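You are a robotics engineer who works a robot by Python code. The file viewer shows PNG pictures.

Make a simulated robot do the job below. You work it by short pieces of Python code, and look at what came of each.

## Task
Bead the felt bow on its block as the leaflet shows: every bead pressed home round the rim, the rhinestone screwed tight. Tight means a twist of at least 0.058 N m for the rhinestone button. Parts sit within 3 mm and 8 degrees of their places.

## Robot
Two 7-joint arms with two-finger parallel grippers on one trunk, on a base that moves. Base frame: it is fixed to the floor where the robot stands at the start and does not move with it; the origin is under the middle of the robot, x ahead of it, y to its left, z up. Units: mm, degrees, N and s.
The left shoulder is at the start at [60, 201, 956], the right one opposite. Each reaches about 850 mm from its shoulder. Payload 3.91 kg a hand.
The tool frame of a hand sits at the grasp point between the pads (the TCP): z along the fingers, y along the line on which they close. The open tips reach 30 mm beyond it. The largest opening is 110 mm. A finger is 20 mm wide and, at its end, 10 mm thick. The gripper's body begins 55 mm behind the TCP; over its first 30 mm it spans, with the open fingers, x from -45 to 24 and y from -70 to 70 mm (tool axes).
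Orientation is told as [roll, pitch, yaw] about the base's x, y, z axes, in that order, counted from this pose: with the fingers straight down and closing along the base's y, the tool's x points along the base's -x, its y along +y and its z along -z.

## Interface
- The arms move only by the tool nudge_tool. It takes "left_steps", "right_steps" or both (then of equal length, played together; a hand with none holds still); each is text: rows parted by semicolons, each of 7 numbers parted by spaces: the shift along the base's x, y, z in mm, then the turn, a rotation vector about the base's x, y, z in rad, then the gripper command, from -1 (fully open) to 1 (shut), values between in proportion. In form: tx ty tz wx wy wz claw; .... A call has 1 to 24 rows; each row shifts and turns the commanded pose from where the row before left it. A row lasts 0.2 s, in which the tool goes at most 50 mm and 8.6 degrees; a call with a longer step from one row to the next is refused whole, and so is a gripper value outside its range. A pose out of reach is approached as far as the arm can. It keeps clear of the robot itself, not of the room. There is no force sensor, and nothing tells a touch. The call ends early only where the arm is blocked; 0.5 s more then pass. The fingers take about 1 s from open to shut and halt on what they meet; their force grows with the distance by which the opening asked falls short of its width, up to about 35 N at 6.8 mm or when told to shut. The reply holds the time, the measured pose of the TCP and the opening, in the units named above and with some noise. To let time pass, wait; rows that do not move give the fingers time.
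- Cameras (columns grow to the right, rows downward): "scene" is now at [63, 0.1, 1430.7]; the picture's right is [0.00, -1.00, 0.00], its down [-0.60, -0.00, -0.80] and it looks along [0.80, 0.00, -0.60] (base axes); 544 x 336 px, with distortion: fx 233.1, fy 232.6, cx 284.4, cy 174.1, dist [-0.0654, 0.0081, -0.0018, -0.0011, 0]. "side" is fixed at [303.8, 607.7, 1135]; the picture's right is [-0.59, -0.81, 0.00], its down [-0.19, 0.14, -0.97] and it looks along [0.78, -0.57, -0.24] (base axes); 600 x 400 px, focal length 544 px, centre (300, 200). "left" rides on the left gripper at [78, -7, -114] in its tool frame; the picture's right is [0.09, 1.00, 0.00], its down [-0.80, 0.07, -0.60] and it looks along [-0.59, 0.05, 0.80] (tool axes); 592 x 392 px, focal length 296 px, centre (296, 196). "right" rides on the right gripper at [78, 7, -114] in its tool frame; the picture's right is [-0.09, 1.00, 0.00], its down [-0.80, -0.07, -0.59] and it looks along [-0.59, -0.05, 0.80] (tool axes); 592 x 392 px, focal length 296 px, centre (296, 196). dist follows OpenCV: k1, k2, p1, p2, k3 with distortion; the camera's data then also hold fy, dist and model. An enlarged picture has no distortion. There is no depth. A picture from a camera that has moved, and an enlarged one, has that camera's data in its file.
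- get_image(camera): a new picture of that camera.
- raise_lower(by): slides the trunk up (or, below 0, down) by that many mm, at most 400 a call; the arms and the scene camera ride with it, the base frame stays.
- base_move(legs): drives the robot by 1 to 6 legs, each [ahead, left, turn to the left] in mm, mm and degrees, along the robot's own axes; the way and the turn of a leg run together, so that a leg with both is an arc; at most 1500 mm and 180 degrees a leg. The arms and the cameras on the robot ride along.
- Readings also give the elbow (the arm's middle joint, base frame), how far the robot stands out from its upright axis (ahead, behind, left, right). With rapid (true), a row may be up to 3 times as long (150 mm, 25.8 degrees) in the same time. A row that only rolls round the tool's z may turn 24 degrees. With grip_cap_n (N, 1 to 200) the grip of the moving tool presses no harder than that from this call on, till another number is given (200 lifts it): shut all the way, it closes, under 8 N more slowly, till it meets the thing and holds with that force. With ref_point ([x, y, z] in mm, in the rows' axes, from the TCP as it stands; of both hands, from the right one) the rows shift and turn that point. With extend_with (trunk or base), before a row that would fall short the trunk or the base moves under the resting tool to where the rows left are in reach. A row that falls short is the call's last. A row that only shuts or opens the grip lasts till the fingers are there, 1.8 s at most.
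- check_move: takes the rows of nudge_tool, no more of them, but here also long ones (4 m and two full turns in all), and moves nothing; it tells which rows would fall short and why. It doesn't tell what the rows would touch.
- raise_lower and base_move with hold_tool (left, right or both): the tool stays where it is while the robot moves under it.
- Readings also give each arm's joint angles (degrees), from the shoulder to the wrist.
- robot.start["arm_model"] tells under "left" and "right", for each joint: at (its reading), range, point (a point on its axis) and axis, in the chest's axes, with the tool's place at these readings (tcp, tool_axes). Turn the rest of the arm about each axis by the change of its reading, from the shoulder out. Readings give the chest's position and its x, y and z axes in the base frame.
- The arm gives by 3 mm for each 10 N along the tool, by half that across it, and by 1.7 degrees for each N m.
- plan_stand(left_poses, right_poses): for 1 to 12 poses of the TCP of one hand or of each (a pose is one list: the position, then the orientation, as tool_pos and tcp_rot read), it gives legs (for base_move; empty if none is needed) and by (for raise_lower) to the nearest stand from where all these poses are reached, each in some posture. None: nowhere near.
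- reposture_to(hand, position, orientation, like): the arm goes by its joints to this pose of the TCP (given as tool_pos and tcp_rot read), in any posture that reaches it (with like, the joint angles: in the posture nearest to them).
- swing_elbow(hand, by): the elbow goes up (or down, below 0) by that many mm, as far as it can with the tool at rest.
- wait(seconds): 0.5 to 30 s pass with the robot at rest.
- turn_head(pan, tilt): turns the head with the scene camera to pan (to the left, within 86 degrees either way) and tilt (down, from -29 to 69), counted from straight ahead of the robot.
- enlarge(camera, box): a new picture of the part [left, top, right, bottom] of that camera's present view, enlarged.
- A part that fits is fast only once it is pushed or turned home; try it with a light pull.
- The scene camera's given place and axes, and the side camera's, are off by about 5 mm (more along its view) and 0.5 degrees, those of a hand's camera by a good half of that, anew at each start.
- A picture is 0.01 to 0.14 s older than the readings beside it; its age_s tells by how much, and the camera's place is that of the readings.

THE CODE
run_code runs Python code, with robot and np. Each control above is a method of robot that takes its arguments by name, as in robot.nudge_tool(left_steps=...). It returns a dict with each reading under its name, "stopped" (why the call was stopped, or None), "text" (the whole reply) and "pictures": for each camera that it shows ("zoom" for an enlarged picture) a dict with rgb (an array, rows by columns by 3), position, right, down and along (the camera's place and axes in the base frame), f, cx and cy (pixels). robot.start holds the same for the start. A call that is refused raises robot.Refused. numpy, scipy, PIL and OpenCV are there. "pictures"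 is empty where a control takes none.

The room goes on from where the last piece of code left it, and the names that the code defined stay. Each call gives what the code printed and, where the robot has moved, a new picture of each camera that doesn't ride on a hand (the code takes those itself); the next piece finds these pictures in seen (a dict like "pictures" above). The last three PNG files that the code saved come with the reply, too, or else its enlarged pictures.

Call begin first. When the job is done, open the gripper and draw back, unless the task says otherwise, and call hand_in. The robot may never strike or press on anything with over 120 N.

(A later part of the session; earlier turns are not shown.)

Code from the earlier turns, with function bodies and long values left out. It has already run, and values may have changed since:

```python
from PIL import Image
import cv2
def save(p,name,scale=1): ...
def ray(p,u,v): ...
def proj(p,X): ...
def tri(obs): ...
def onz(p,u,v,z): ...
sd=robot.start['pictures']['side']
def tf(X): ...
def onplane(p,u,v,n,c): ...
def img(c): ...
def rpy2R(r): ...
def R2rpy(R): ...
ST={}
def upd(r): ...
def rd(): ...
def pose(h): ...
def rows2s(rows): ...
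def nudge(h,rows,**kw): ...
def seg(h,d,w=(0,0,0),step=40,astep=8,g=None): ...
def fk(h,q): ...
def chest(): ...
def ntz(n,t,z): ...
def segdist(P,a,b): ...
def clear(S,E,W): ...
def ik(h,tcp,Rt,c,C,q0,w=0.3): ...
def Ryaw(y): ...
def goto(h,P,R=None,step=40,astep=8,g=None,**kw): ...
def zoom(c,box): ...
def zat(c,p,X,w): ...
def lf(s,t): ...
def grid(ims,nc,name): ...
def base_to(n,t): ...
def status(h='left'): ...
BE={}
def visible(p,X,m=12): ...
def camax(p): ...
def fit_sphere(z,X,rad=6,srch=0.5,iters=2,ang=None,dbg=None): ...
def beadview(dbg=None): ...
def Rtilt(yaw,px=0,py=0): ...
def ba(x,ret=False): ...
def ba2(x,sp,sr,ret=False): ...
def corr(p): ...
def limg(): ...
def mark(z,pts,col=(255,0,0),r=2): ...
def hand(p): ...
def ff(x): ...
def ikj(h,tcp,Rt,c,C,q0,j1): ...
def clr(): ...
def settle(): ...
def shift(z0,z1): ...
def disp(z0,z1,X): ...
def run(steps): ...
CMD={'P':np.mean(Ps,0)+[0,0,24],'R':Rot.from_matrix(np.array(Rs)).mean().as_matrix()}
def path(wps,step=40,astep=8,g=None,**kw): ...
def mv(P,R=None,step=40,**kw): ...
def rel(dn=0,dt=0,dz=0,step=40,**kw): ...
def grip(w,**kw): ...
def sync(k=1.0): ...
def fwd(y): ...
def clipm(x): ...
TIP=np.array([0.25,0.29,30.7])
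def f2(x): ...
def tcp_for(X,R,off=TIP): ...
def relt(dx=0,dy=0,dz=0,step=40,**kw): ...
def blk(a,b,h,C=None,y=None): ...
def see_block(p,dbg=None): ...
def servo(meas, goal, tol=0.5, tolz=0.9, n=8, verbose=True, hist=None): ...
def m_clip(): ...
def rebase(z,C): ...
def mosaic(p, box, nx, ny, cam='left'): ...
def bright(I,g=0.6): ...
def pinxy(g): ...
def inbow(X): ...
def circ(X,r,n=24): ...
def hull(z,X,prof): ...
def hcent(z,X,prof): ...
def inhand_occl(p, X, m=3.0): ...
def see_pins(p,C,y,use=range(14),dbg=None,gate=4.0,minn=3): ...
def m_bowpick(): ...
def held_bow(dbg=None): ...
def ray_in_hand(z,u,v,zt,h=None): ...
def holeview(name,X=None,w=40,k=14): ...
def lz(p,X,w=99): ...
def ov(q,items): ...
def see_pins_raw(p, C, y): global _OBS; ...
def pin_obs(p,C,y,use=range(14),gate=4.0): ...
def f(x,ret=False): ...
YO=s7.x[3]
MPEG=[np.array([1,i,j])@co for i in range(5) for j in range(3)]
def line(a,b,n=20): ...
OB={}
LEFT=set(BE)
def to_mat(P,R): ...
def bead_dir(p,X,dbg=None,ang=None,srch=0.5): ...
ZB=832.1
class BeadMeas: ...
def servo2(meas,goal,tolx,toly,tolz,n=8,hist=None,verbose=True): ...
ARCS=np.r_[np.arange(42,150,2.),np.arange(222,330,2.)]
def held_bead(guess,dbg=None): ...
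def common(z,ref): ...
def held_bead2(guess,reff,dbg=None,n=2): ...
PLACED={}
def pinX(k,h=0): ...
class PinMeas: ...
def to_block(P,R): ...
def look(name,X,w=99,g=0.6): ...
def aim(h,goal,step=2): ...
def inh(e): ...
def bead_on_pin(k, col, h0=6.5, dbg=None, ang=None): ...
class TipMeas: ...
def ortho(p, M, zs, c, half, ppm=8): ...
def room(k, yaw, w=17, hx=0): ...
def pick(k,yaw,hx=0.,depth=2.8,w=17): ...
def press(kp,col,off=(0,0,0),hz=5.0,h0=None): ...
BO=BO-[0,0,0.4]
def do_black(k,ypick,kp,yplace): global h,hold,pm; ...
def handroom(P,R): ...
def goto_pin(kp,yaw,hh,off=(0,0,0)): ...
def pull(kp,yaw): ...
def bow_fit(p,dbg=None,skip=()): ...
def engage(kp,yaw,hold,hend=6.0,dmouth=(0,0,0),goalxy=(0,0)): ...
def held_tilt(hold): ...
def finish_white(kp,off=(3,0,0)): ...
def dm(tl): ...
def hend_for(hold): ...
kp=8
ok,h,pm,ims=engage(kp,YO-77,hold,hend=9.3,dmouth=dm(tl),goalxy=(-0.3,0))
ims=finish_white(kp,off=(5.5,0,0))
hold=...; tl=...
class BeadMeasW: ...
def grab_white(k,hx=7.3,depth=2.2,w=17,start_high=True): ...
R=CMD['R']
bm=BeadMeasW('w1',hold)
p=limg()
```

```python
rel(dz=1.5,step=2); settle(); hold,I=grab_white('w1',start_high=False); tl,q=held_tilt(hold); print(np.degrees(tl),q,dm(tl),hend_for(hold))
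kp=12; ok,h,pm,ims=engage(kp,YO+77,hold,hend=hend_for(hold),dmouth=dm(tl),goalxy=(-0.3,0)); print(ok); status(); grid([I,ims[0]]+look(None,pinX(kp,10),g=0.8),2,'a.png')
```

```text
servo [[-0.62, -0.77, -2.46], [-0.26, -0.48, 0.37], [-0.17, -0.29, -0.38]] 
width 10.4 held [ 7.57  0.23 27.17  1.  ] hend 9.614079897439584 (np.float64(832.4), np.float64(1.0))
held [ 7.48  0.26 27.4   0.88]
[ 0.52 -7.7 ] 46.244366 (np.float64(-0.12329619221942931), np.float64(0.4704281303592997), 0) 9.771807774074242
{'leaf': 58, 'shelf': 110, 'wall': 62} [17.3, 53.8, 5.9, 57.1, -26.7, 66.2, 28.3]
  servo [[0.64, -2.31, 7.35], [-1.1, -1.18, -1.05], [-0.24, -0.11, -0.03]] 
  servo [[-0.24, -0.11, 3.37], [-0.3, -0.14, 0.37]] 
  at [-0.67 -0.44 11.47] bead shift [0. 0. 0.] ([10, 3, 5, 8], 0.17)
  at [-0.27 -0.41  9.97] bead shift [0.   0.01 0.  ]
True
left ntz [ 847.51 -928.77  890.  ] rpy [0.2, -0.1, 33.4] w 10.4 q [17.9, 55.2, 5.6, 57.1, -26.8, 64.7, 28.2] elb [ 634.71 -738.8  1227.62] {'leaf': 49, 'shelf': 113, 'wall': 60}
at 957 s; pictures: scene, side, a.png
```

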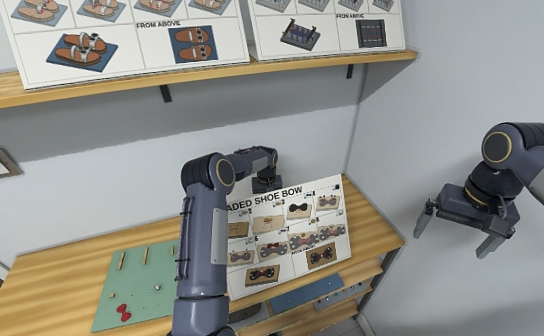

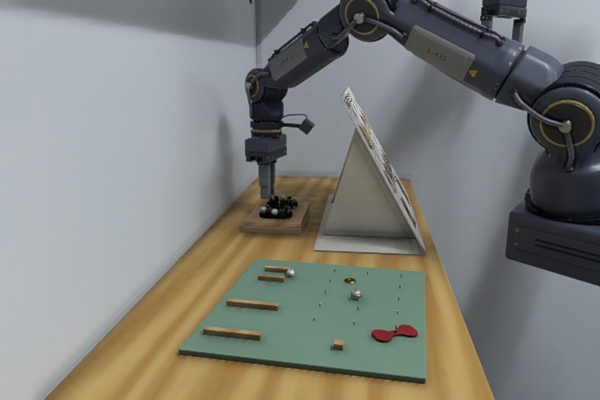

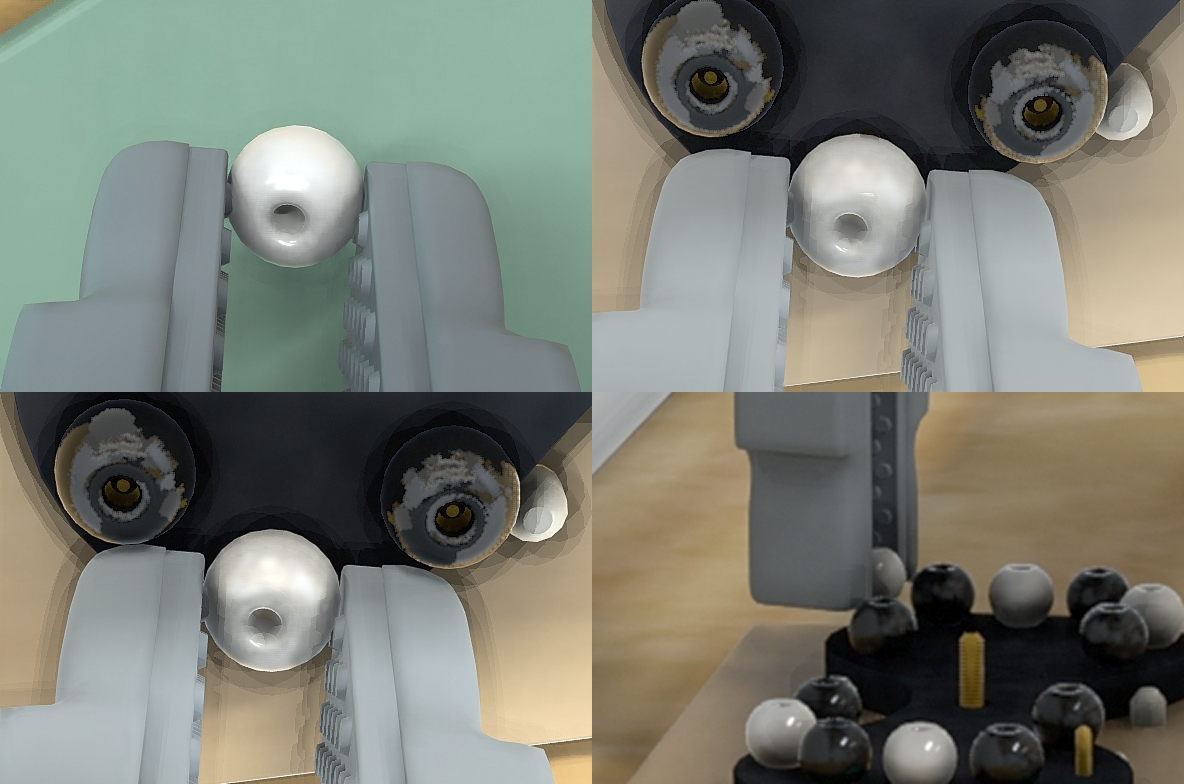

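```python
for i in range(4):
    e=inh(pm()); print(e)
    if -0.1<e[1]<0.6 and abs(e[0]+0.2)<0.55 and e[2]<10.2: break
    relt(-0.6*(e[0]+0.2),-0.8*(e[1]-0.25),-0.7*(e[2]-9.5),step=1); settle()
print(held_bead(hold)[0]-hold)
grid(finish_white(kp,off=(5.5,0,0)),2,'a.png')
print([(y,round(room('w5',y,w=16,hx=7.3),1)) for y in range(115,156,5)])
```

```text
[-0.27 -0.41  9.97]
[-0.25 -0.42 10.03]
[-0.12  0.18  9.26]
[-0.01 -0.01 -0.  ]
(np.float64(5.23), 0.09, np.float64(5.97), np.float64(1.0))
  servo [[-2.19, -0.25, 3.22], [0.65, 0.3, 0.62]] 
  pressed: tips at [-0.15 -1.32  9.49] asked 5.0 ([10, 3, 5, 8], 0.42)
  bead (np.float64(4.64), 0.03, np.float64(5.99), np.float64(1.0))
[(115, np.float64(2.2)), (120, np.float64(3.7)), (125, np.float64(3.2)), (130, np.float64(2.7)), (135, np.float64(1.5)), (140, np.float64(-0.1)), (145, np.float64(-1.4)), (150, np.float64(-2.5)), (155, np.float64(-3.0))]
at 971 s; pictures: scene, side, a.png
```

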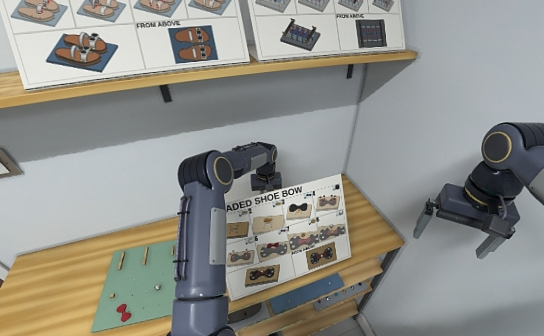

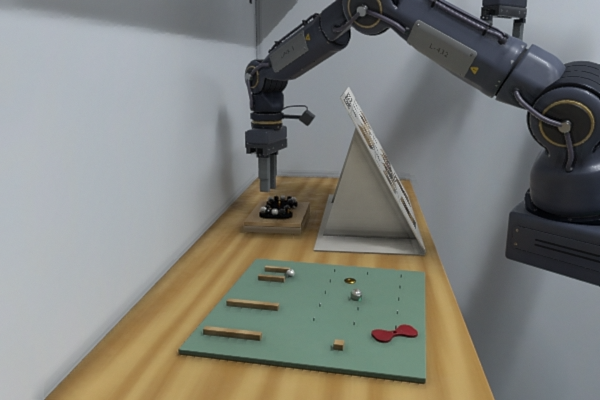

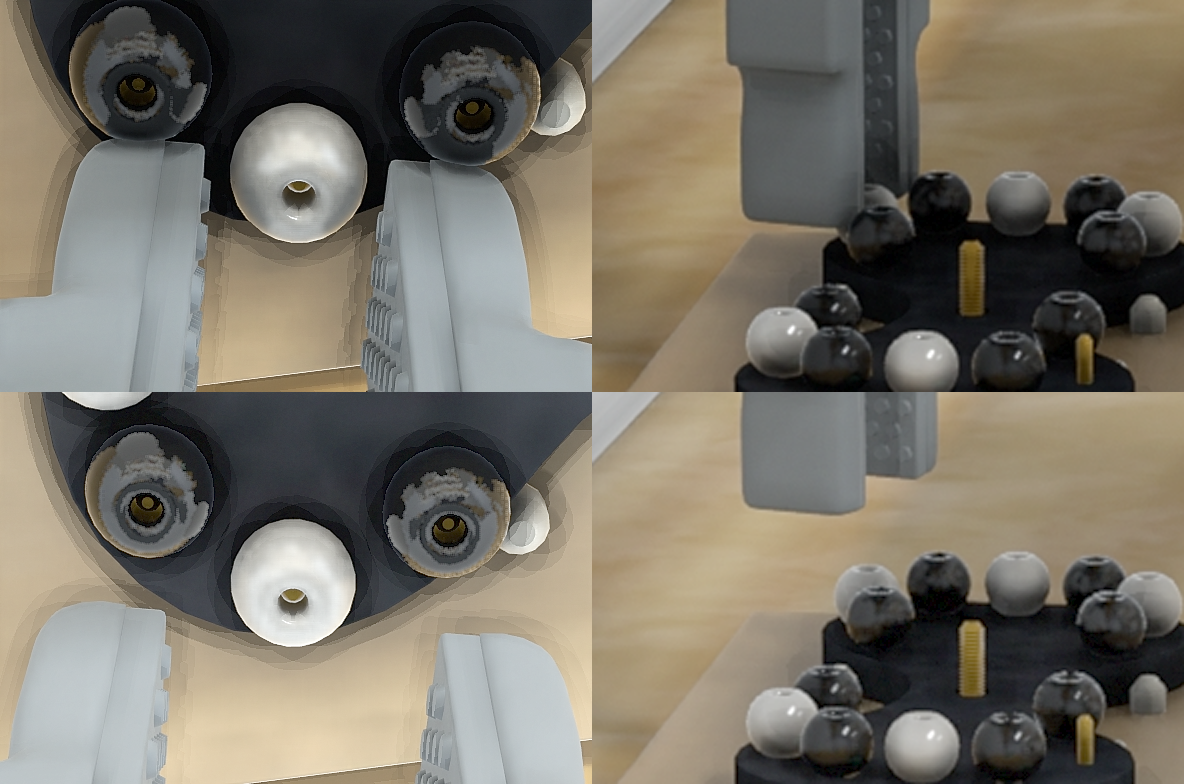

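```python
R=Ryaw(122); hd=TIP+[7.3,0,-2.2]; P=tcp_for(BE['w5'],R,hd)
print([handroom(P+[0,0,dz],R) for dz in (0,20,45,70)],[handroom(ntz(770,-530,915),Ryaw(y)) for y in (20,50,80,100,122)])
grip(19); to_mat(ntz(770,-530,915),Ryaw(20)); mv(ntz(770,-530,915),R); status()
mv(P+[0,0,45]); sync(); mv(P+[0,0,17],step=15); settle(); p=sync(0.6); grip(16); status()
p=limg(); Ph,Rh=hand(p); z=lz(p,BE['w5'],170); I=z['rgb'].copy(); bm=BeadMeasW('w5',hd); e=bm(); print(inh(e))
for sy in(-1,1):
    q=[bm.X+Rh@np.array([x-7.3,sy*y,0])+[0,0,1.5] for x,y in[(-10,5.2),(10,5.2),(10,19),(-10,19)]]; cv2.polylines(I,[proj(z,np.array(q)).round().astype('int32')],True,(255,0,0),1)
Image.fromarray(I).resize((1184,784),Image.LANCZOS).save('a.png')
```

```text
[(78, 119), (69, 119), (58, 119), (49, 119)] [(124, 112), (125, 134), (90, 108), (79, 101), (86, 104)]
left ntz [ 769.08 -529.7   915.5 ] rpy [0.0, -0.2, 122.3] w 18.9 q [49.4, 22.2, -12.9, 94.7, -6.9, 46.1, 64.4] elb [ 547.06 -571.45 1335.93] {'leaf': 132, 'shelf': 106, 'wall': 137}
left ntz [ 754.2  -563.52  877.8 ] rpy [0.0, -0.2, 122.2] w 15.8 q [45.5, 25.2, -13.6, 100.5, -8.3, 38.2, 69.7] elb [ 561.5  -582.35 1327.33] {'leaf': 90, 'shelf': 114, 'wall': 151}
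[ 1.94 -1.24 16.39]
at 983 s; pictures: scene, side, a.png
```

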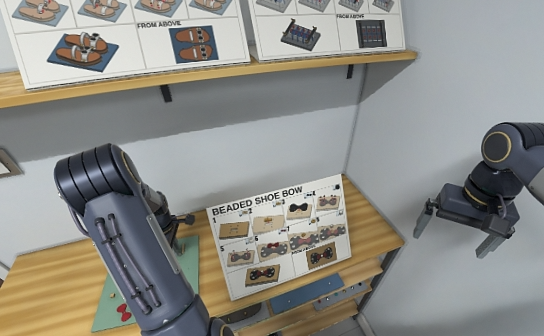

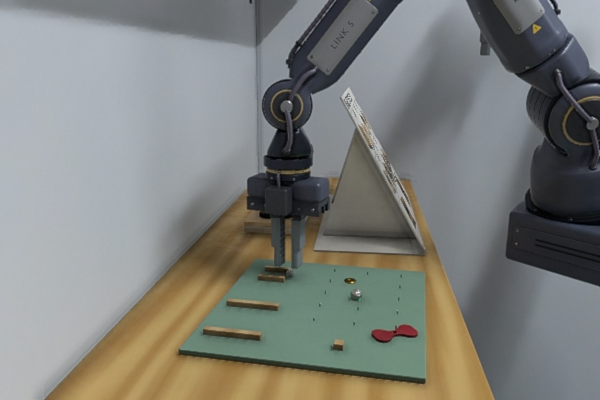

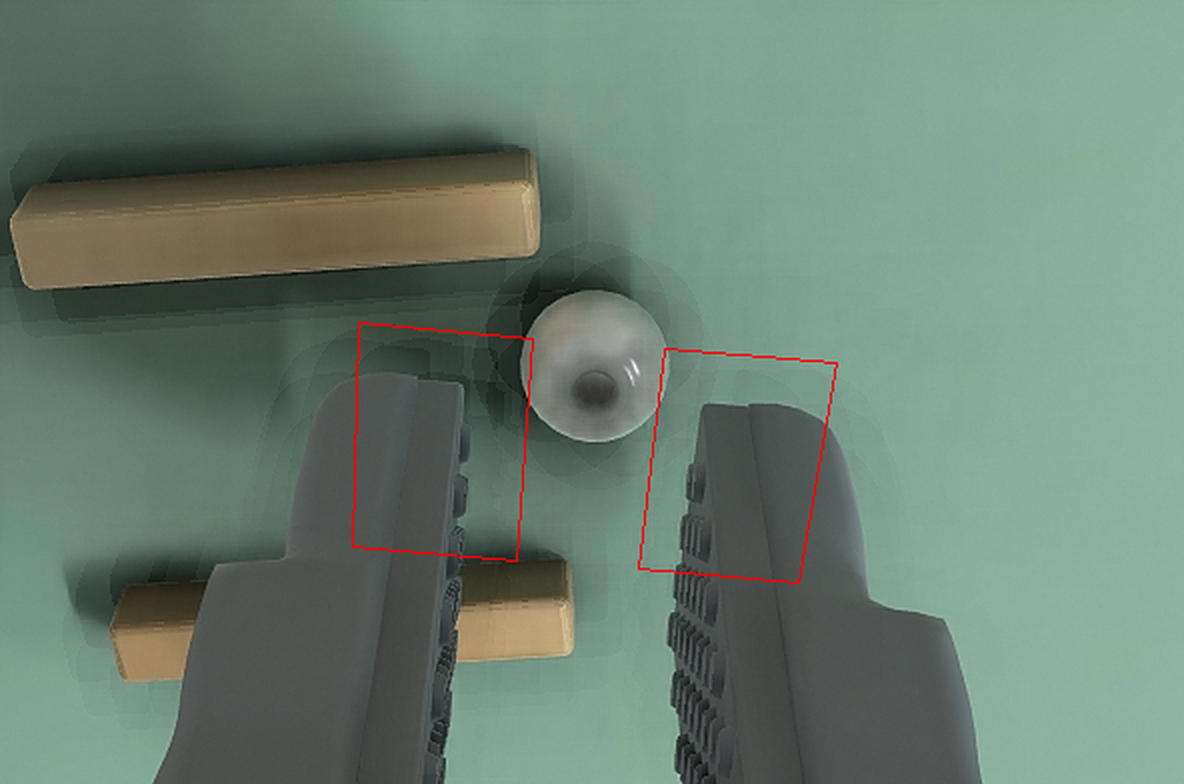

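```python
hold,I=grab_white('w5',w=16); mv(ntz(770,-530,915),step=20); mv(ntz(770,-530,915),Ryaw(20)); settle(); hb=held_bead2(hold,5.975); print(hb); hold=hb[:3]
tl,q=held_tilt(hold); print(np.degrees(tl),q,dm(tl),hend_for(hold)); status(); p=limg(); Ph,Rh=hand(p); grid([I,lz(p,Ph+Rh@hold)['rgb']],2,'a.png')
```

```text
servo [[1.95, -1.24, 6.92], [-0.49, 1.0, -0.96], [-0.67, -0.13, 0.1]] 
  servo [[-0.67, -0.13, 9.6], [-0.57, -0.17, 0.54], [-0.56, -0.18, 0.56], [0.87, -0.21, -0.41], [-0.41, -0.45, 0.66], [0.87, 0.55, -0.37], [0.55, 0.44, -0.3], [0.3, 0.37, -0.3], [0.29, 0.36, -0.29], [-0.08, 0.29, 0.2]] 
width 10.6 held [ 7.97  0.23 27.79  1.  ] hend 8.8 (np.float64(833.2), np.float64(1.0))
held [ 7.7   0.26 28.44  1.  ]
[ 7.73  0.28 28.32  0.96]
[-0.21  4.41] 53.598755 (np.float64(-0.07881420919676761), np.float64(-0.26958183841399197), 0) 8.8
left ntz [ 770.36 -529.46  914.1 ] rpy [-0.1, 0.2, 19.8] w 10.6 q [64.3, 22.1, 6.6, 94.0, -17.2, 48.0, -30.2] elb [ 539.47 -539.68 1329.69] {'leaf': 138, 'shelf': 111, 'wall': 134}
at 1001 s; pictures: scene, side, a.png
```

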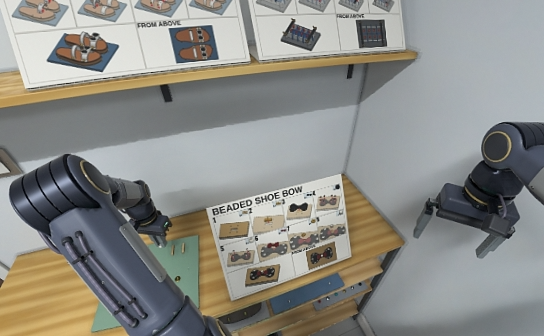

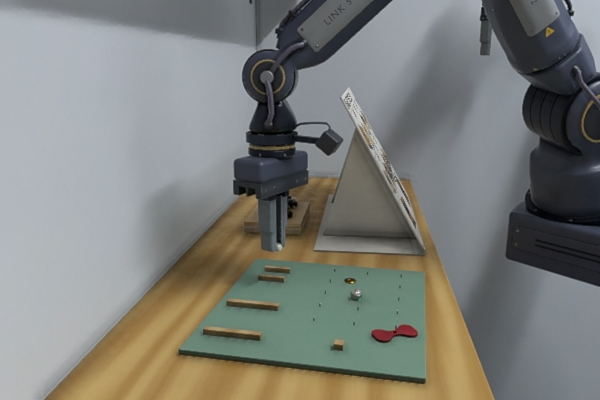

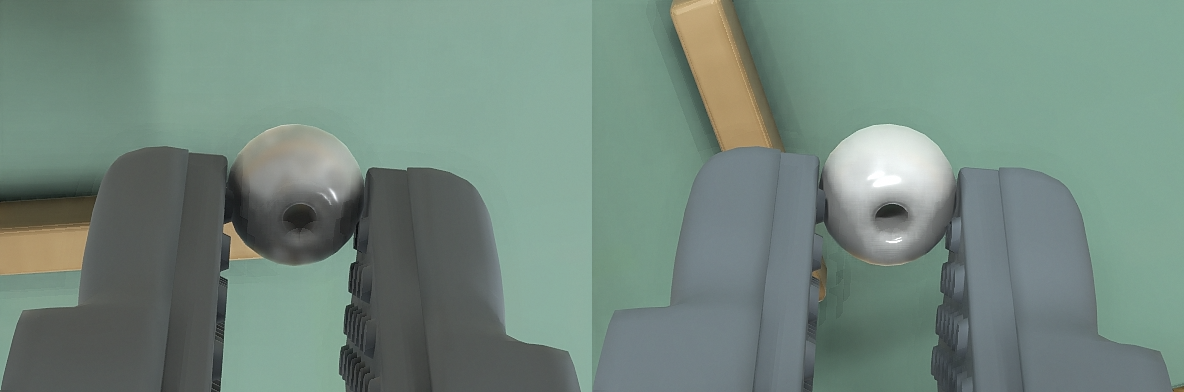

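```python
path([(ntz(790,-600,935),),(ntz(815,-700,935),Ryaw(-20)),(ntz(810,-760,935),Ryaw(-100))]); status(); upd(robot.swing_elbow(hand='left',by=15)); status(); sync()
kp=1; ok,h,pm,ims=engage(kp,YO-103,hold,hend=9.2,dmouth=dm(tl),goalxy=(-0.2,0)); print(ok); status(); grid(look(None,pinX(kp,10),g=0.8),2,'a.png')
```

```text
left ntz [ 810.58 -759.08  935.4 ] rpy [-0.3, -0.2, -100.2] w 10.6 q [49.8, 35.1, 31.9, 84.6, -41.4, 62.7, -106.5] elb [ 602.34 -577.19 1285.23] {'leaf': 73, 'shelf': 94, 'wall': 94}
left ntz [ 810.6  -758.51  935.9 ] rpy [-0.4, -0.3, -100.0] w 10.6 q [44.0, 33.3, 22.7, 84.5, -35.4, 60.3, -110.0] elb [ 596.16 -594.24 1297.06] {'leaf': 75, 'shelf': 89, 'wall': 94}
{'leaf': 44, 'shelf': 92, 'wall': 121} [39.6, 40.3, 29.3, 86.1, -44.6, 59.9, -140.9]
  servo [[-0.46, -1.56, 8.6], [-0.24, -0.57, 1.58], [-0.14, -0.71, 0.67]] 
  servo [[-0.14, -0.71, 4.07], [-0.15, -0.83, 0.91], [-0.18, 0.08, -0.91], [-0.18, 0.07, -0.89]] 
  at [-0.14 -0.15 10.41] bead shift [-0.11 -0.01  0.  ] ([10, 3, 5, 8], 0.13)
  at [-0.15 -0.18  8.3 ] bead shift [-0.12 -0.01  0.  ]
True
left ntz [ 783.29 -835.73  888.4 ] rpy [0.0, -0.5, -146.5] w 10.6 q [39.4, 42.3, 28.3, 86.2, -45.8, 57.9, -140.2] elb [ 627.98 -622.57 1261.25] {'leaf': 33, 'shelf': 93, 'wall': 121}
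at 1017 s; pictures: scene, side, a.png
```

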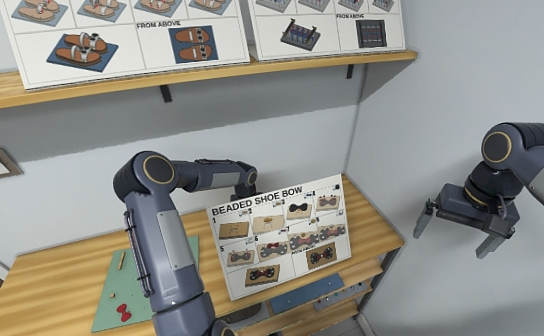

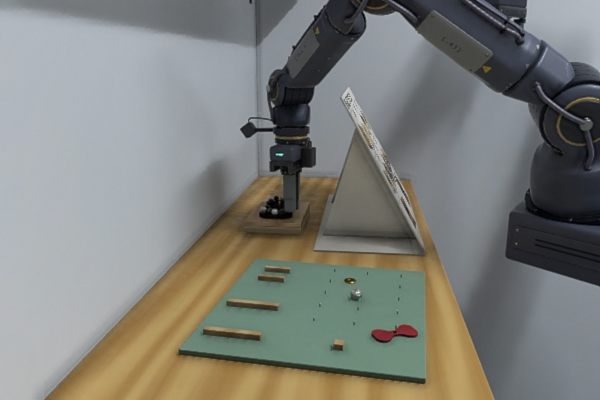

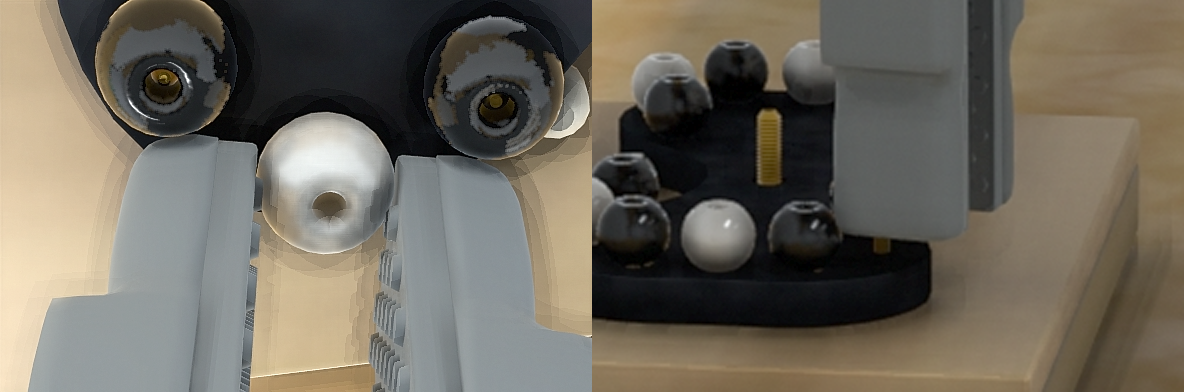

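```python
ims=finish_white(kp,off=(5.5,0,0))
def pullw(kp,yaw,hx,hh):
    off=(hx,0,0); grip(16.5); goto_pin(kp,yaw,24,off); tm=TipMeas(kp,off); e,h,ok=servo2(tm,[0,0,12],0.6,0.7,1.2,verbose=False); e,h,ok=servo2(tm,[0,0,hh],0.5,0.6,0.6,hist=h,verbose=False)
    def gap():
        b=bead_on_pin(kp,'w',4.7,ang=ARCS); return b
    grip(0,grip_cap_n=6); wd=ST['left_width']; e0=tm(); s0=zat('side',sd,BO,100); p=limg(); l0=lz(p,pinX(kp,5))
    rel(dz=3,step=1.5); settle(); e1=tm(); s1=zat('side',sd,BO,100); p=limg(); l1=zoom('left',[(296-l0['cx']*296/l0['f']),(196-l0['cy']*296/l0['f']),(296-l0['cx']*296/l0['f'])+99,(196-l0['cy']*296/l0['f'])+65.5])
    rel(dz=-3.5,step=1.5); grip(16); rel(dz=22,step=6)
    print(kp,'width',wd,'tips before/after lift',inh(e0),inh(e1),clr())
    return [bright(s0['rgb'][100:330,130:430]),bright(s1['rgb'][100:330,130:430])]+[cv2.resize(bright(l['rgb']),(300,199)) for l in (l0,l1)]
if kp in PLACED: grid(pullw(1,YO-103,8.3,2.9),4,'b.png')
grid(ims,2,'a.png')
```

```text
(np.float64(4.9), 0.21, np.float64(5.98), np.float64(1.0))
  servo [[-0.85, 0.52, 3.64], [-0.78, 0.29, -0.27]] 
  pressed: tips at [-1.24 -0.17  9.52] asked 5.0 ([10, 3, 5, 8], 0.43)
  bead (np.float64(4.54), 0.03, np.float64(5.99), np.float64(1.0))
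1 width 10.7 tips before/after lift [0.5  0.02 2.56] [0.57 0.01 3.67] {'leaf': 45, 'shelf': 91, 'wall': 119}
at 1043 s; pictures: scene, side, b.png, a.png
```

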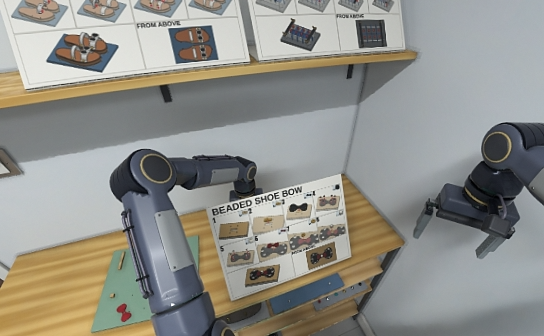

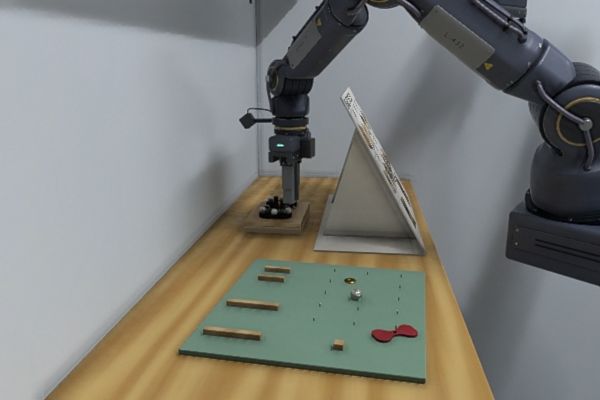

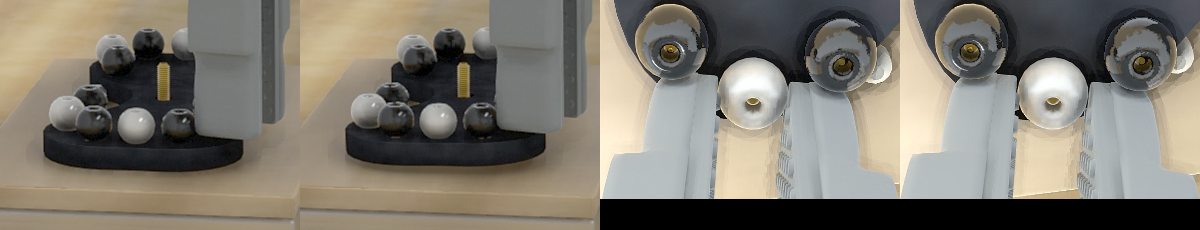

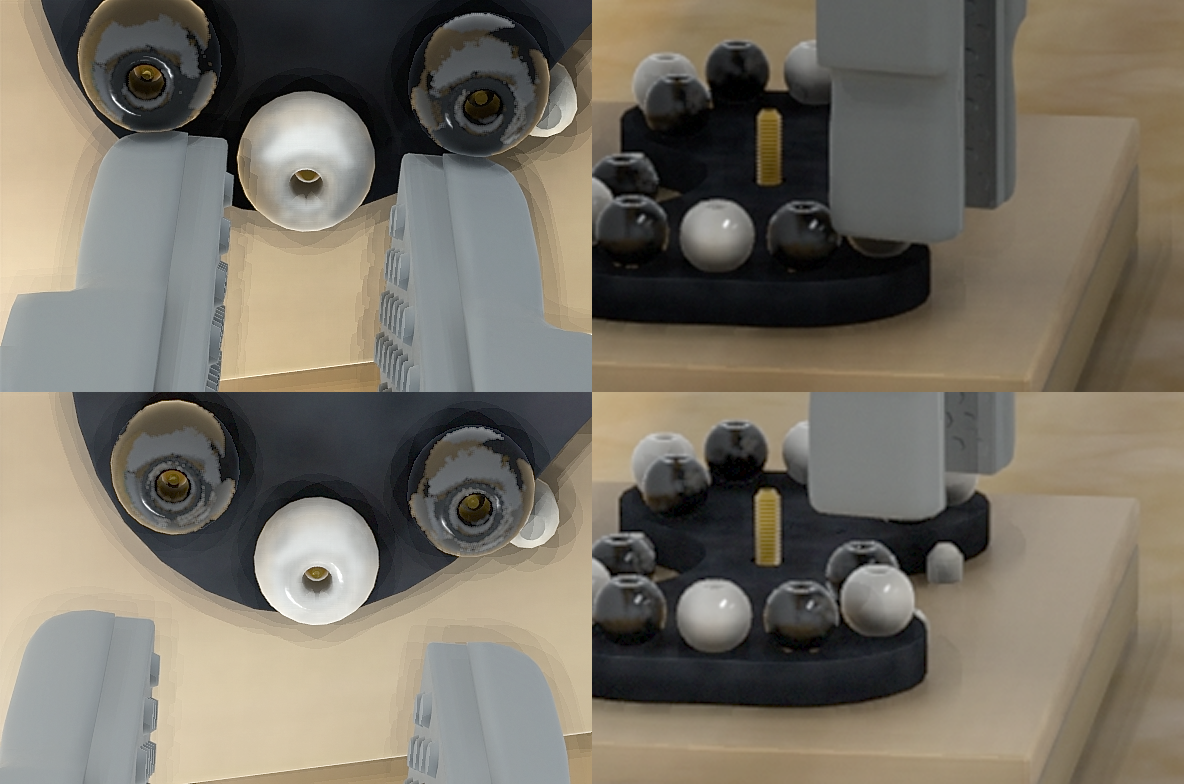

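```python
ims=[]
for kp,y,hx,hh in [(8,-77,8.3,2.9),(12,77,8.3,2.9),(10,90,0,3.1),(3,90,0,3.1),(5,103,8.3,2.9)]: ims+=pullw(kp,YO+y,hx,hh)
grid(ims,4,'a.png'); status()
```

```text
8 width 10.5 tips before/after lift [-0.3   0.12  2.25] [-0.21  0.09  3.99] {'leaf': 43, 'shelf': 95, 'wall': 122}
12 width 10.9 tips before/after lift [-0.37 -0.    3.2 ] [-0.31  0.    4.7 ] {'leaf': 62, 'shelf': 110, 'wall': 57}
10 width 11.1 tips before/after lift [-0.07  0.11  2.84] [ 1.67 -0.75  8.05] {'leaf': 54, 'shelf': 109, 'wall': 92}
3 width 11.0 tips before/after lift [-0.14  0.04  3.01] [0.88 0.35 6.29] {'leaf': 60, 'shelf': 94, 'wall': 91}
5 width 11.1 tips before/after lift [-0.53  0.09  3.39] [-0.42  0.05  4.76] {'leaf': 69, 'shelf': 97, 'wall': 58}
left ntz [ 847.74 -834.52  904.8 ] rpy [0.0, 0.1, 59.5] w 18.2 q [16.4, 45.1, -12.1, 69.4, -11.3, 58.1, 39.1] elb [ 610.62 -714.12 1275.75] {'leaf': 69, 'shelf': 97, 'wall': 58}
at 1117 s; pictures: scene, side, a.png
```

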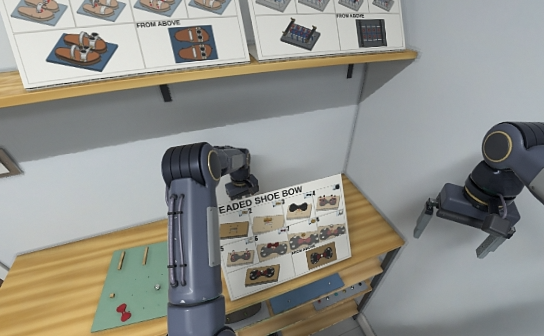

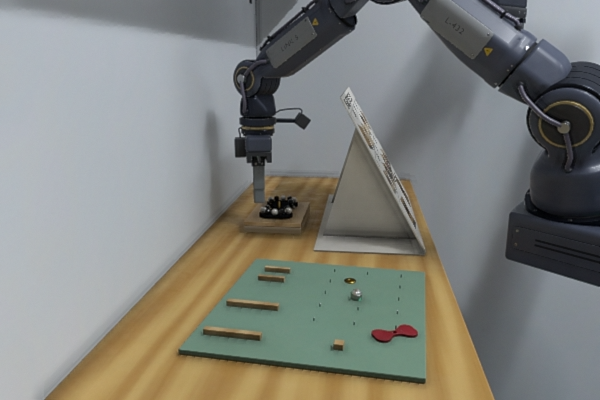

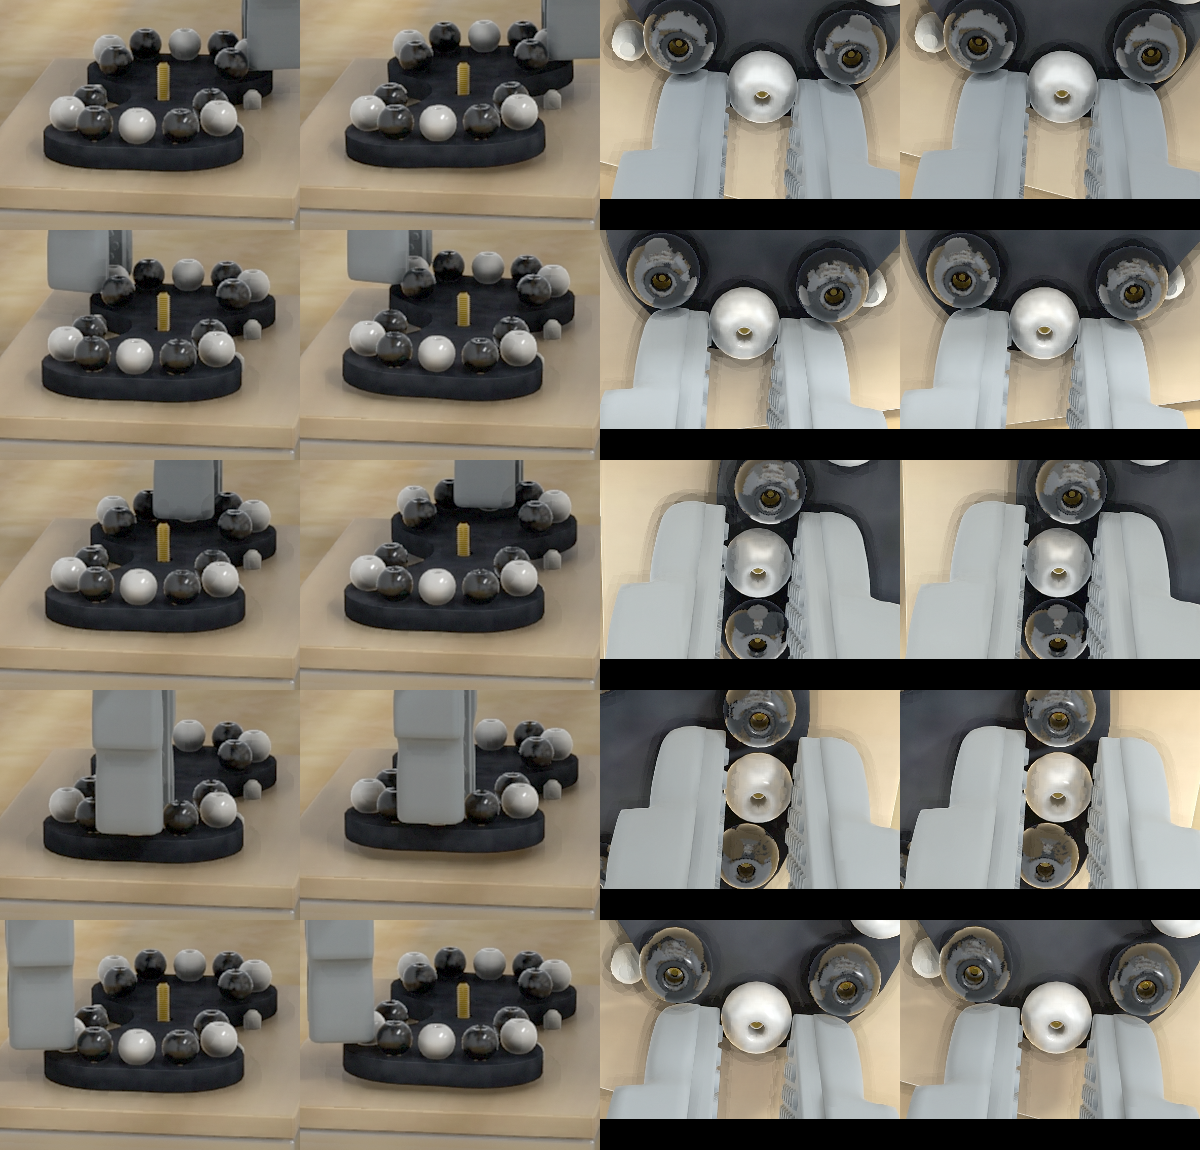

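```python
grip(60); goto_pin(3,YO+30,45); RB=ntz(606,-402,829.5); R=Ryaw(72)
p=to_mat(RB+[0,0,75]+20*fwd(72),R); status(); RV=[mosaic(p,[200,20,392,146],2,2)]
mv(RB+[0,0,62]-25*fwd(-10),Ryaw(-10)); settle(); p=sync(); status(); RV.append(mosaic(p,[200,90,392,216],2,2))
save(RV[0],'a.png'); save(RV[1],'b.png'); s1=zat('side',sd,RB,100); save(s1,'c.png',1.5)
```

```text
left ntz [ 623.09 -393.53  906.8 ] rpy [-0.2, -0.1, 71.9] w 60.4 q [73.3, 13.8, -18.1, 108.8, 7.4, 38.1, -24.6] elb [ 495.91 -537.41 1356.59] {'leaf': 235, 'shelf': 171, 'wall': 283}
left ntz [ 591.33 -380.28  892.6 ] rpy [0.1, -0.2, -9.9] w 60.4 q [90.5, 13.8, -4.3, 111.9, 4.9, 34.4, -109.3] elb [ 481.51 -517.94 1355.46] {'leaf': 235, 'shelf': 192, 'wall': 315}
at 1132 s; pictures: scene, side, a.png, b.png, c.png
```

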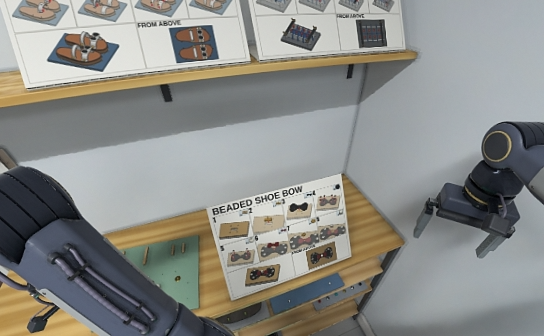

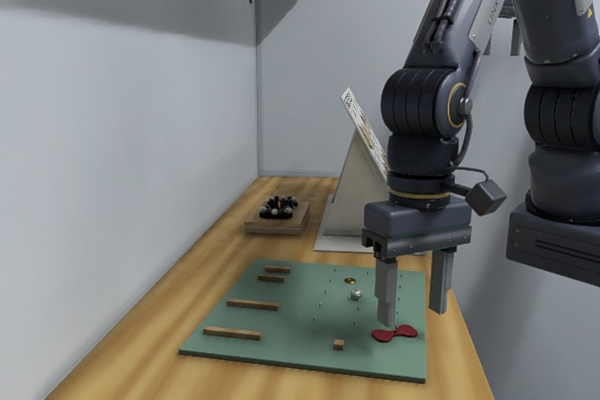

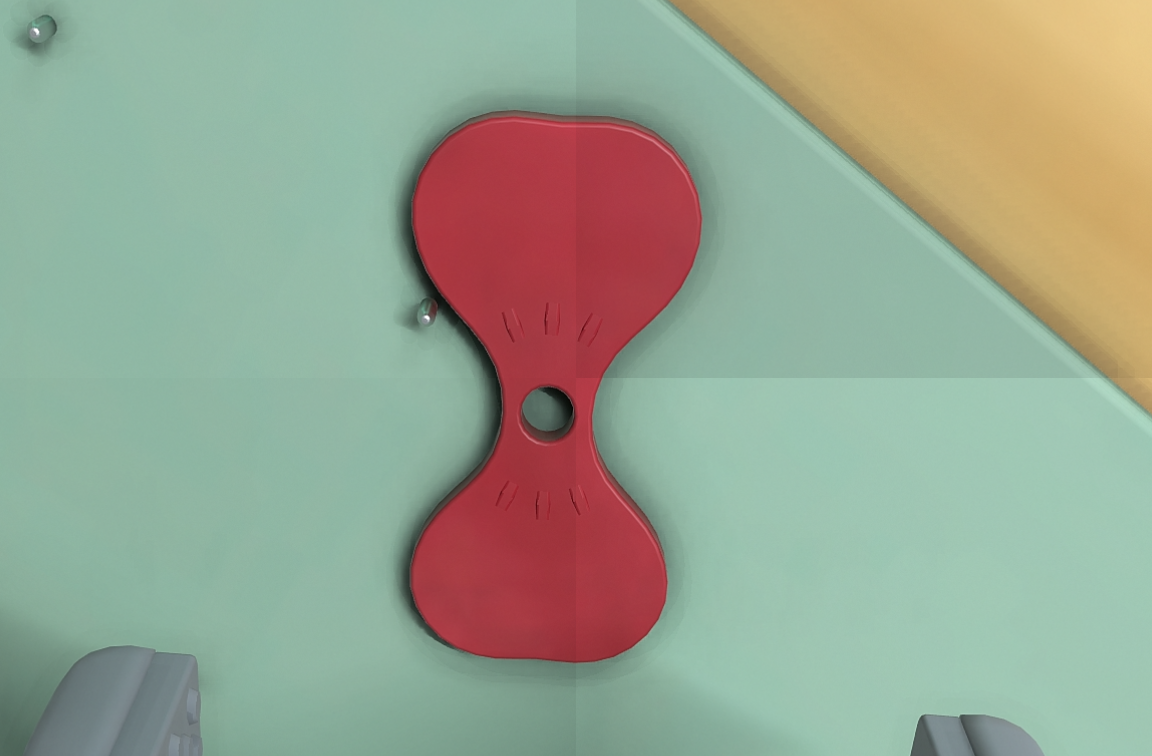

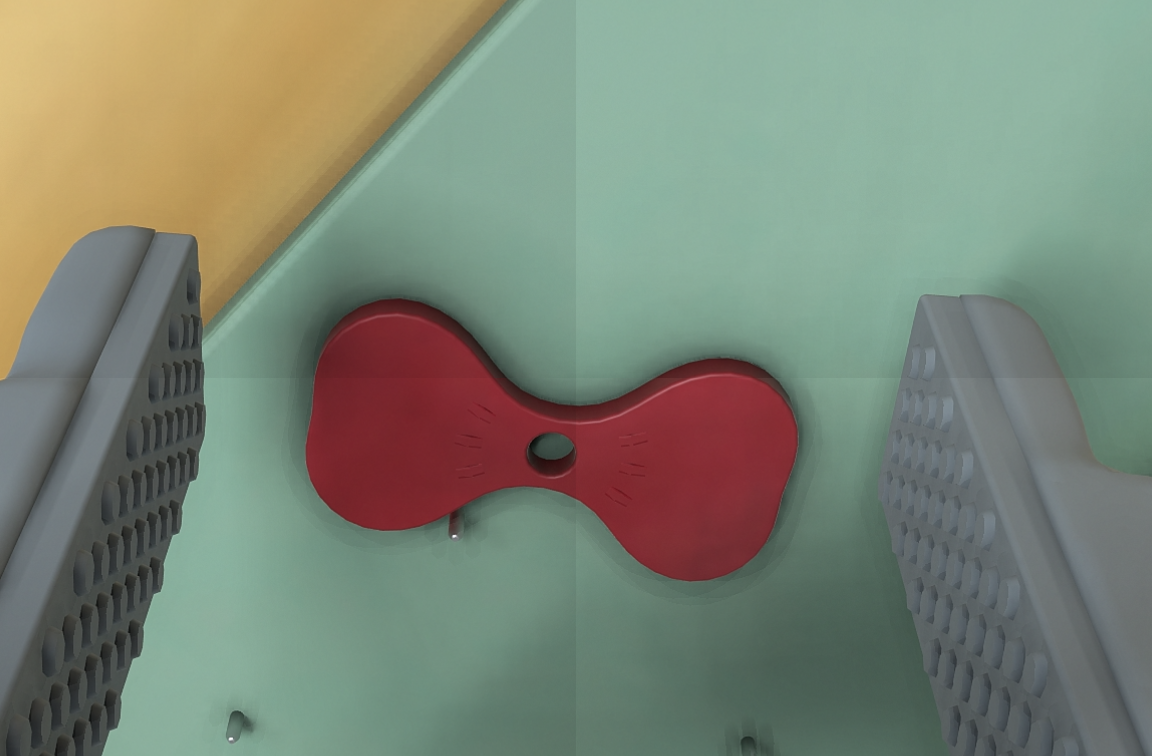

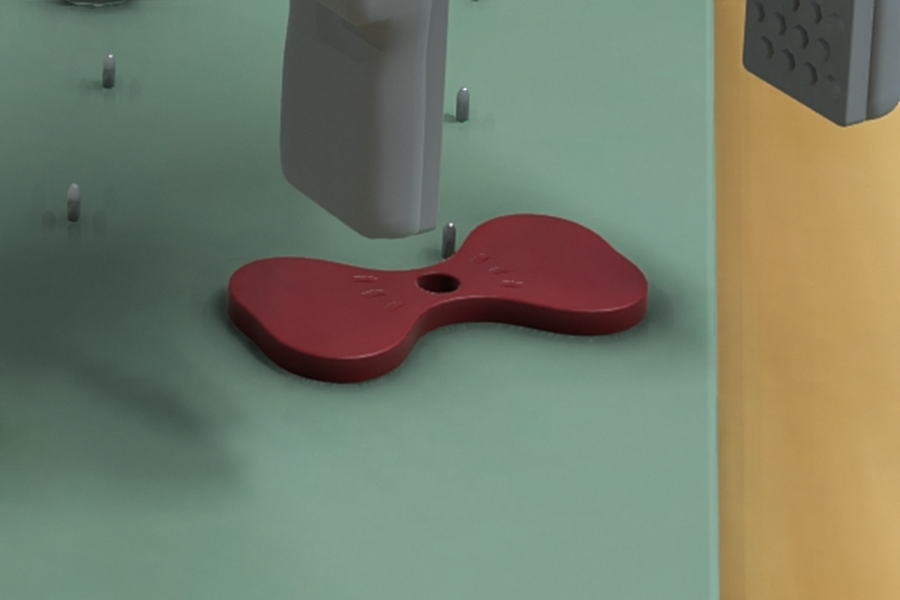

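```python
X,e=tri([(RV[0],548,414),(RV[1],551,454)]); print(tf(X),e, tf(tri([(RV[0],426,318),(RV[1],454,536)])[0]))
ZR=829.7
def red_outline(M,zt):
    I=M['rgb'].astype(int); m=((I[...,0]-I[...,1])>25)&((I[...,1]-I[...,2])<12); m=cv2.morphologyEx(m.astype('uint8'),cv2.MORPH_OPEN,np.ones((5,5)))
    c=max(cv2.findContours(m,cv2.RETR_EXTERNAL,cv2.CHAIN_APPROX_NONE)[0],key=cv2.contourArea)[:,0]+0.5
    P=np.array([onz(M,u,v,zt) for u,v in c[::2]]); mo=cv2.moments((P[:,:2]-P[:,:2].mean(0)).astype('float32'))
    cen=P[:,:2].mean(0)+np.array([mo['m10'],mo['m01']])/mo['m00']; y=np.degrees(0.5*np.arctan2(2*mo['mu11'],mo['mu20']-mo['mu02'])); f=fwd(y)[:2]; l=np.array([-f[1],f[0]])
    return np.r_[cen,zt],y,np.ptp((P[:,:2]-cen)@f),np.ptp((P[:,:2]-cen)@l)
for M in RV: o=red_outline(M,ZR-1.5); print(tf(o[0]),o[1:])
RB=o[0].copy(); RB[:2]=(red_outline(RV[0],ZR-1.5)[0][:2]+o[0][:2])/2; RB[2]=ZR; yr=red_outline(RV[0],ZR-1.5)[1]
for a,b in [(560,423),(560,406)]: print(tf(onz(RV[1],a,b,ZR)))
f=fwd(yr); l=np.array([-f[1],f[0],0]); print([np.round([(m-RB)@f,(m-RB)@l],1).tolist() for m in MPEG+[OB['cube'][0][0]] if np.linalg.norm((m-RB)[:2])<80])
print(np.linalg.norm(onz(RV[0],520,414,ZR)-onz(RV[0],576,414,ZR)))
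```

```text
[ 607.11 -402.91  832.87] [0.0024379756521705287, 0.0024379756523222602] [ 604.83 -417.91  833.56]
[ 608.27 -402.3   828.2 ] (np.float64(73.79432973207001), np.float64(55.27310186051977), np.float64(28.29502257312273))
[ 608.46 -404.54  828.2 ] (np.float64(73.65224214814447), np.float64(54.77690831236582), np.float64(29.83694114293099))
[ 606.6  -400.65  829.7 ]
[ 605.28 -398.95  829.7 ]
[[-32.9, -48.0], [9.6, -74.4], [-10.2, -12.4], [32.0, -38.9], [73.1, 7.3]]
5.776974945654763
at 1132 s; pictures: none, as the robot has not moved
```

```python
def red_sil(p,X):
    z=lz(p,X,150); I=cv2.GaussianBlur(z['rgb'],(0,0),0.7).astype(float); m=((I[...,0]-I[...,1])>14)&(I[...,0]>1.35*I[...,1])&((I[...,1]-I[...,2])<0.12*I[...,0]); m=cv2.morphologyEx(m.astype('uint8'),cv2.MORPH_OPEN,np.ones((3,3)))
    c=max(cv2.findContours(m,cv2.RETR_EXTERNAL,cv2.CHAIN_APPROX_NONE)[0],key=cv2.contourArea)[:,0]+0.5
    return z,c
def red_pose(p,X,L0=None):
    z,c=red_sil(p,X); zt=X[2]-1.5; o=p['position']; D=((c[:,0]-z['cx'])/z['f'])[:,None]*z['right']+((c[:,1]-z['cy'])/z['f'])[:,None]*z['down']+z['along']
    P=o+D*((zt-o[2])/D[:,2])[:,None]; Q=(P[:,:2]-P[:,:2].mean(0)); mo=cv2.moments(Q.astype('float32'))
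    cen=np.r_[P[:,:2].mean(0)+np.array([mo['m10'],mo['m01']])/mo['m00'],zt]; y=np.degrees(0.5*np.arctan2(2*mo['mu11'],mo['mu20']-mo['mu02']))
    Lm=np.sqrt((mo['mu20']+mo['mu02']+np.hypot(mo['mu20']-mo['mu02'],2*mo['mu11']))/2/abs(mo['m00']))
    if L0 is not None: cen=o+(cen-o)*L0/Lm
    return cen+[0,0,1.5],y,Lm,z
RB[2]=830.2; R=Ryaw(yr-90); grip(66); mv(tcp_for(RB+[0,0,14],R),R,step=15); settle(); p=sync(0.7)
Ls=[]
for i in range(4):
    rel(dz=(-1)**i*2,step=3); settle(); p=limg(); dz=hand(p)[0][2]-pose('left')[0][2]; Ls.append(red_pose(p,RB+[0,0,0.7*dz])[2])
L0=np.mean(Ls); print(Ls)
def m_red():
    p=limg(); Ph,Rh=hand(p); c,y,_,z=red_pose(p,RB,L0); m_red.y=y-R2rpy(Rh)[2]; m_red.z=z; return Ph+Rh@TIP-c
e,h,ok=servo2(m_red,[0,0,5],0.7,0.7,1); print(m_red.y)
for g in (1,-1,-2.5,-4,-5.5): aim(h,[0,0,g]); print(g,inh(m_red()))
grid([m_red.z['rgb'],look(None,RB,g=0.8)[1]],2,'a.png')
```

```text
[np.float64(16.809136392307796), np.float64(16.795061233198858), np.float64(16.854666683164996), np.float64(16.758727141685327)]
  servo [[-0.85, 0.88, 8.93], [0.12, 0.06, -0.38]] 
89.99860539828947
1 [ 0.89 -0.4   1.51]
-1 [ 0.43 -0.91 -0.39]
-2.5 [ 1.68 -1.4  -1.4 ]
-4 [ 1.14 -0.38 -2.97]
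-5.5 [ 0.95 -0.82 -3.01]
at 1145 s; pictures: scene, side, a.png
```

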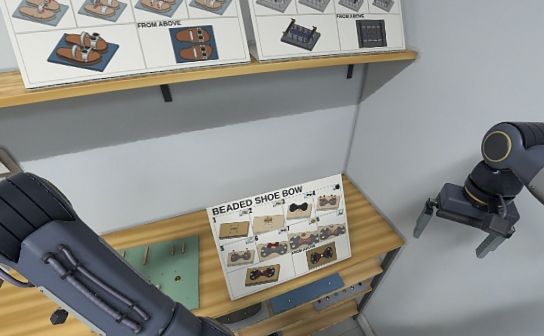

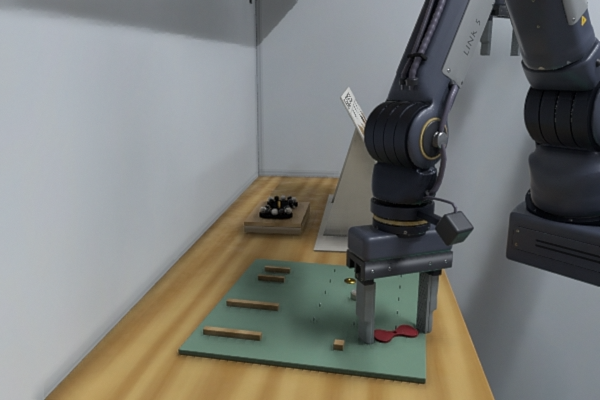

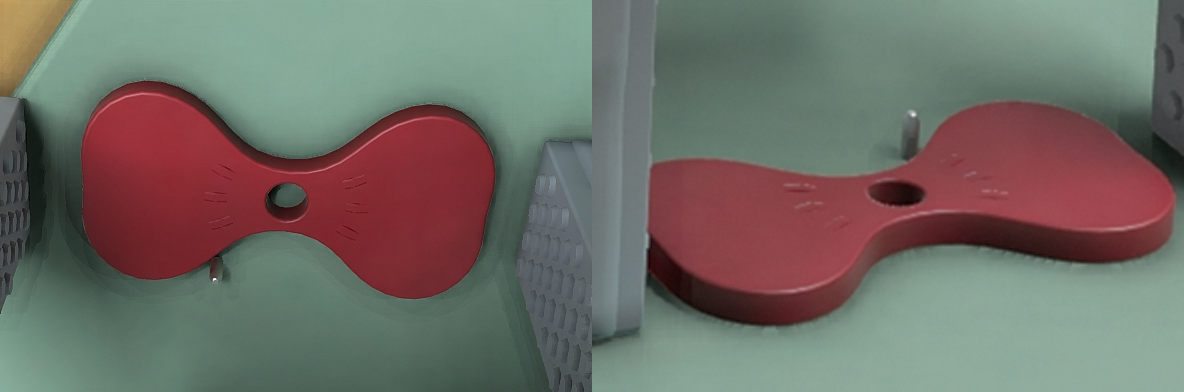

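```python
aim(h,[0,0,-1.5]); e,h,ok=servo2(m_red,[0,0,-2.6],0.7,0.5,0.35,n=12)
grip(0,grip_cap_n=10); print(ST['left_width'],inh(m_red()))
rel(dz=5,step=2); rel(dz=25,step=10); settle(); p=limg(); Ph,Rh=hand(p)
c,y,_,z=red_pose(p,Ph+Rh@(TIP-[0,0,2.6]),L0); print(Rh.T@(c-Ph),y-R2rpy(Rh)[2]); zr_=lz(p,c)
save(zr_,'a.png',2); save(zat('side',sd,c,100),'b.png')
```

```text
servo [[0.94, -1.24, 1.78], [-0.86, 0.07, -0.43], [0.91, 0.38, -0.36], [0.49, -0.15, -0.14]] 
53.4 [ 0.62 -0.08 -2.51]
[-0.5   0.41 28.56] 89.89745992779426
at 1153 s; pictures: scene, side, a.png, b.png
```

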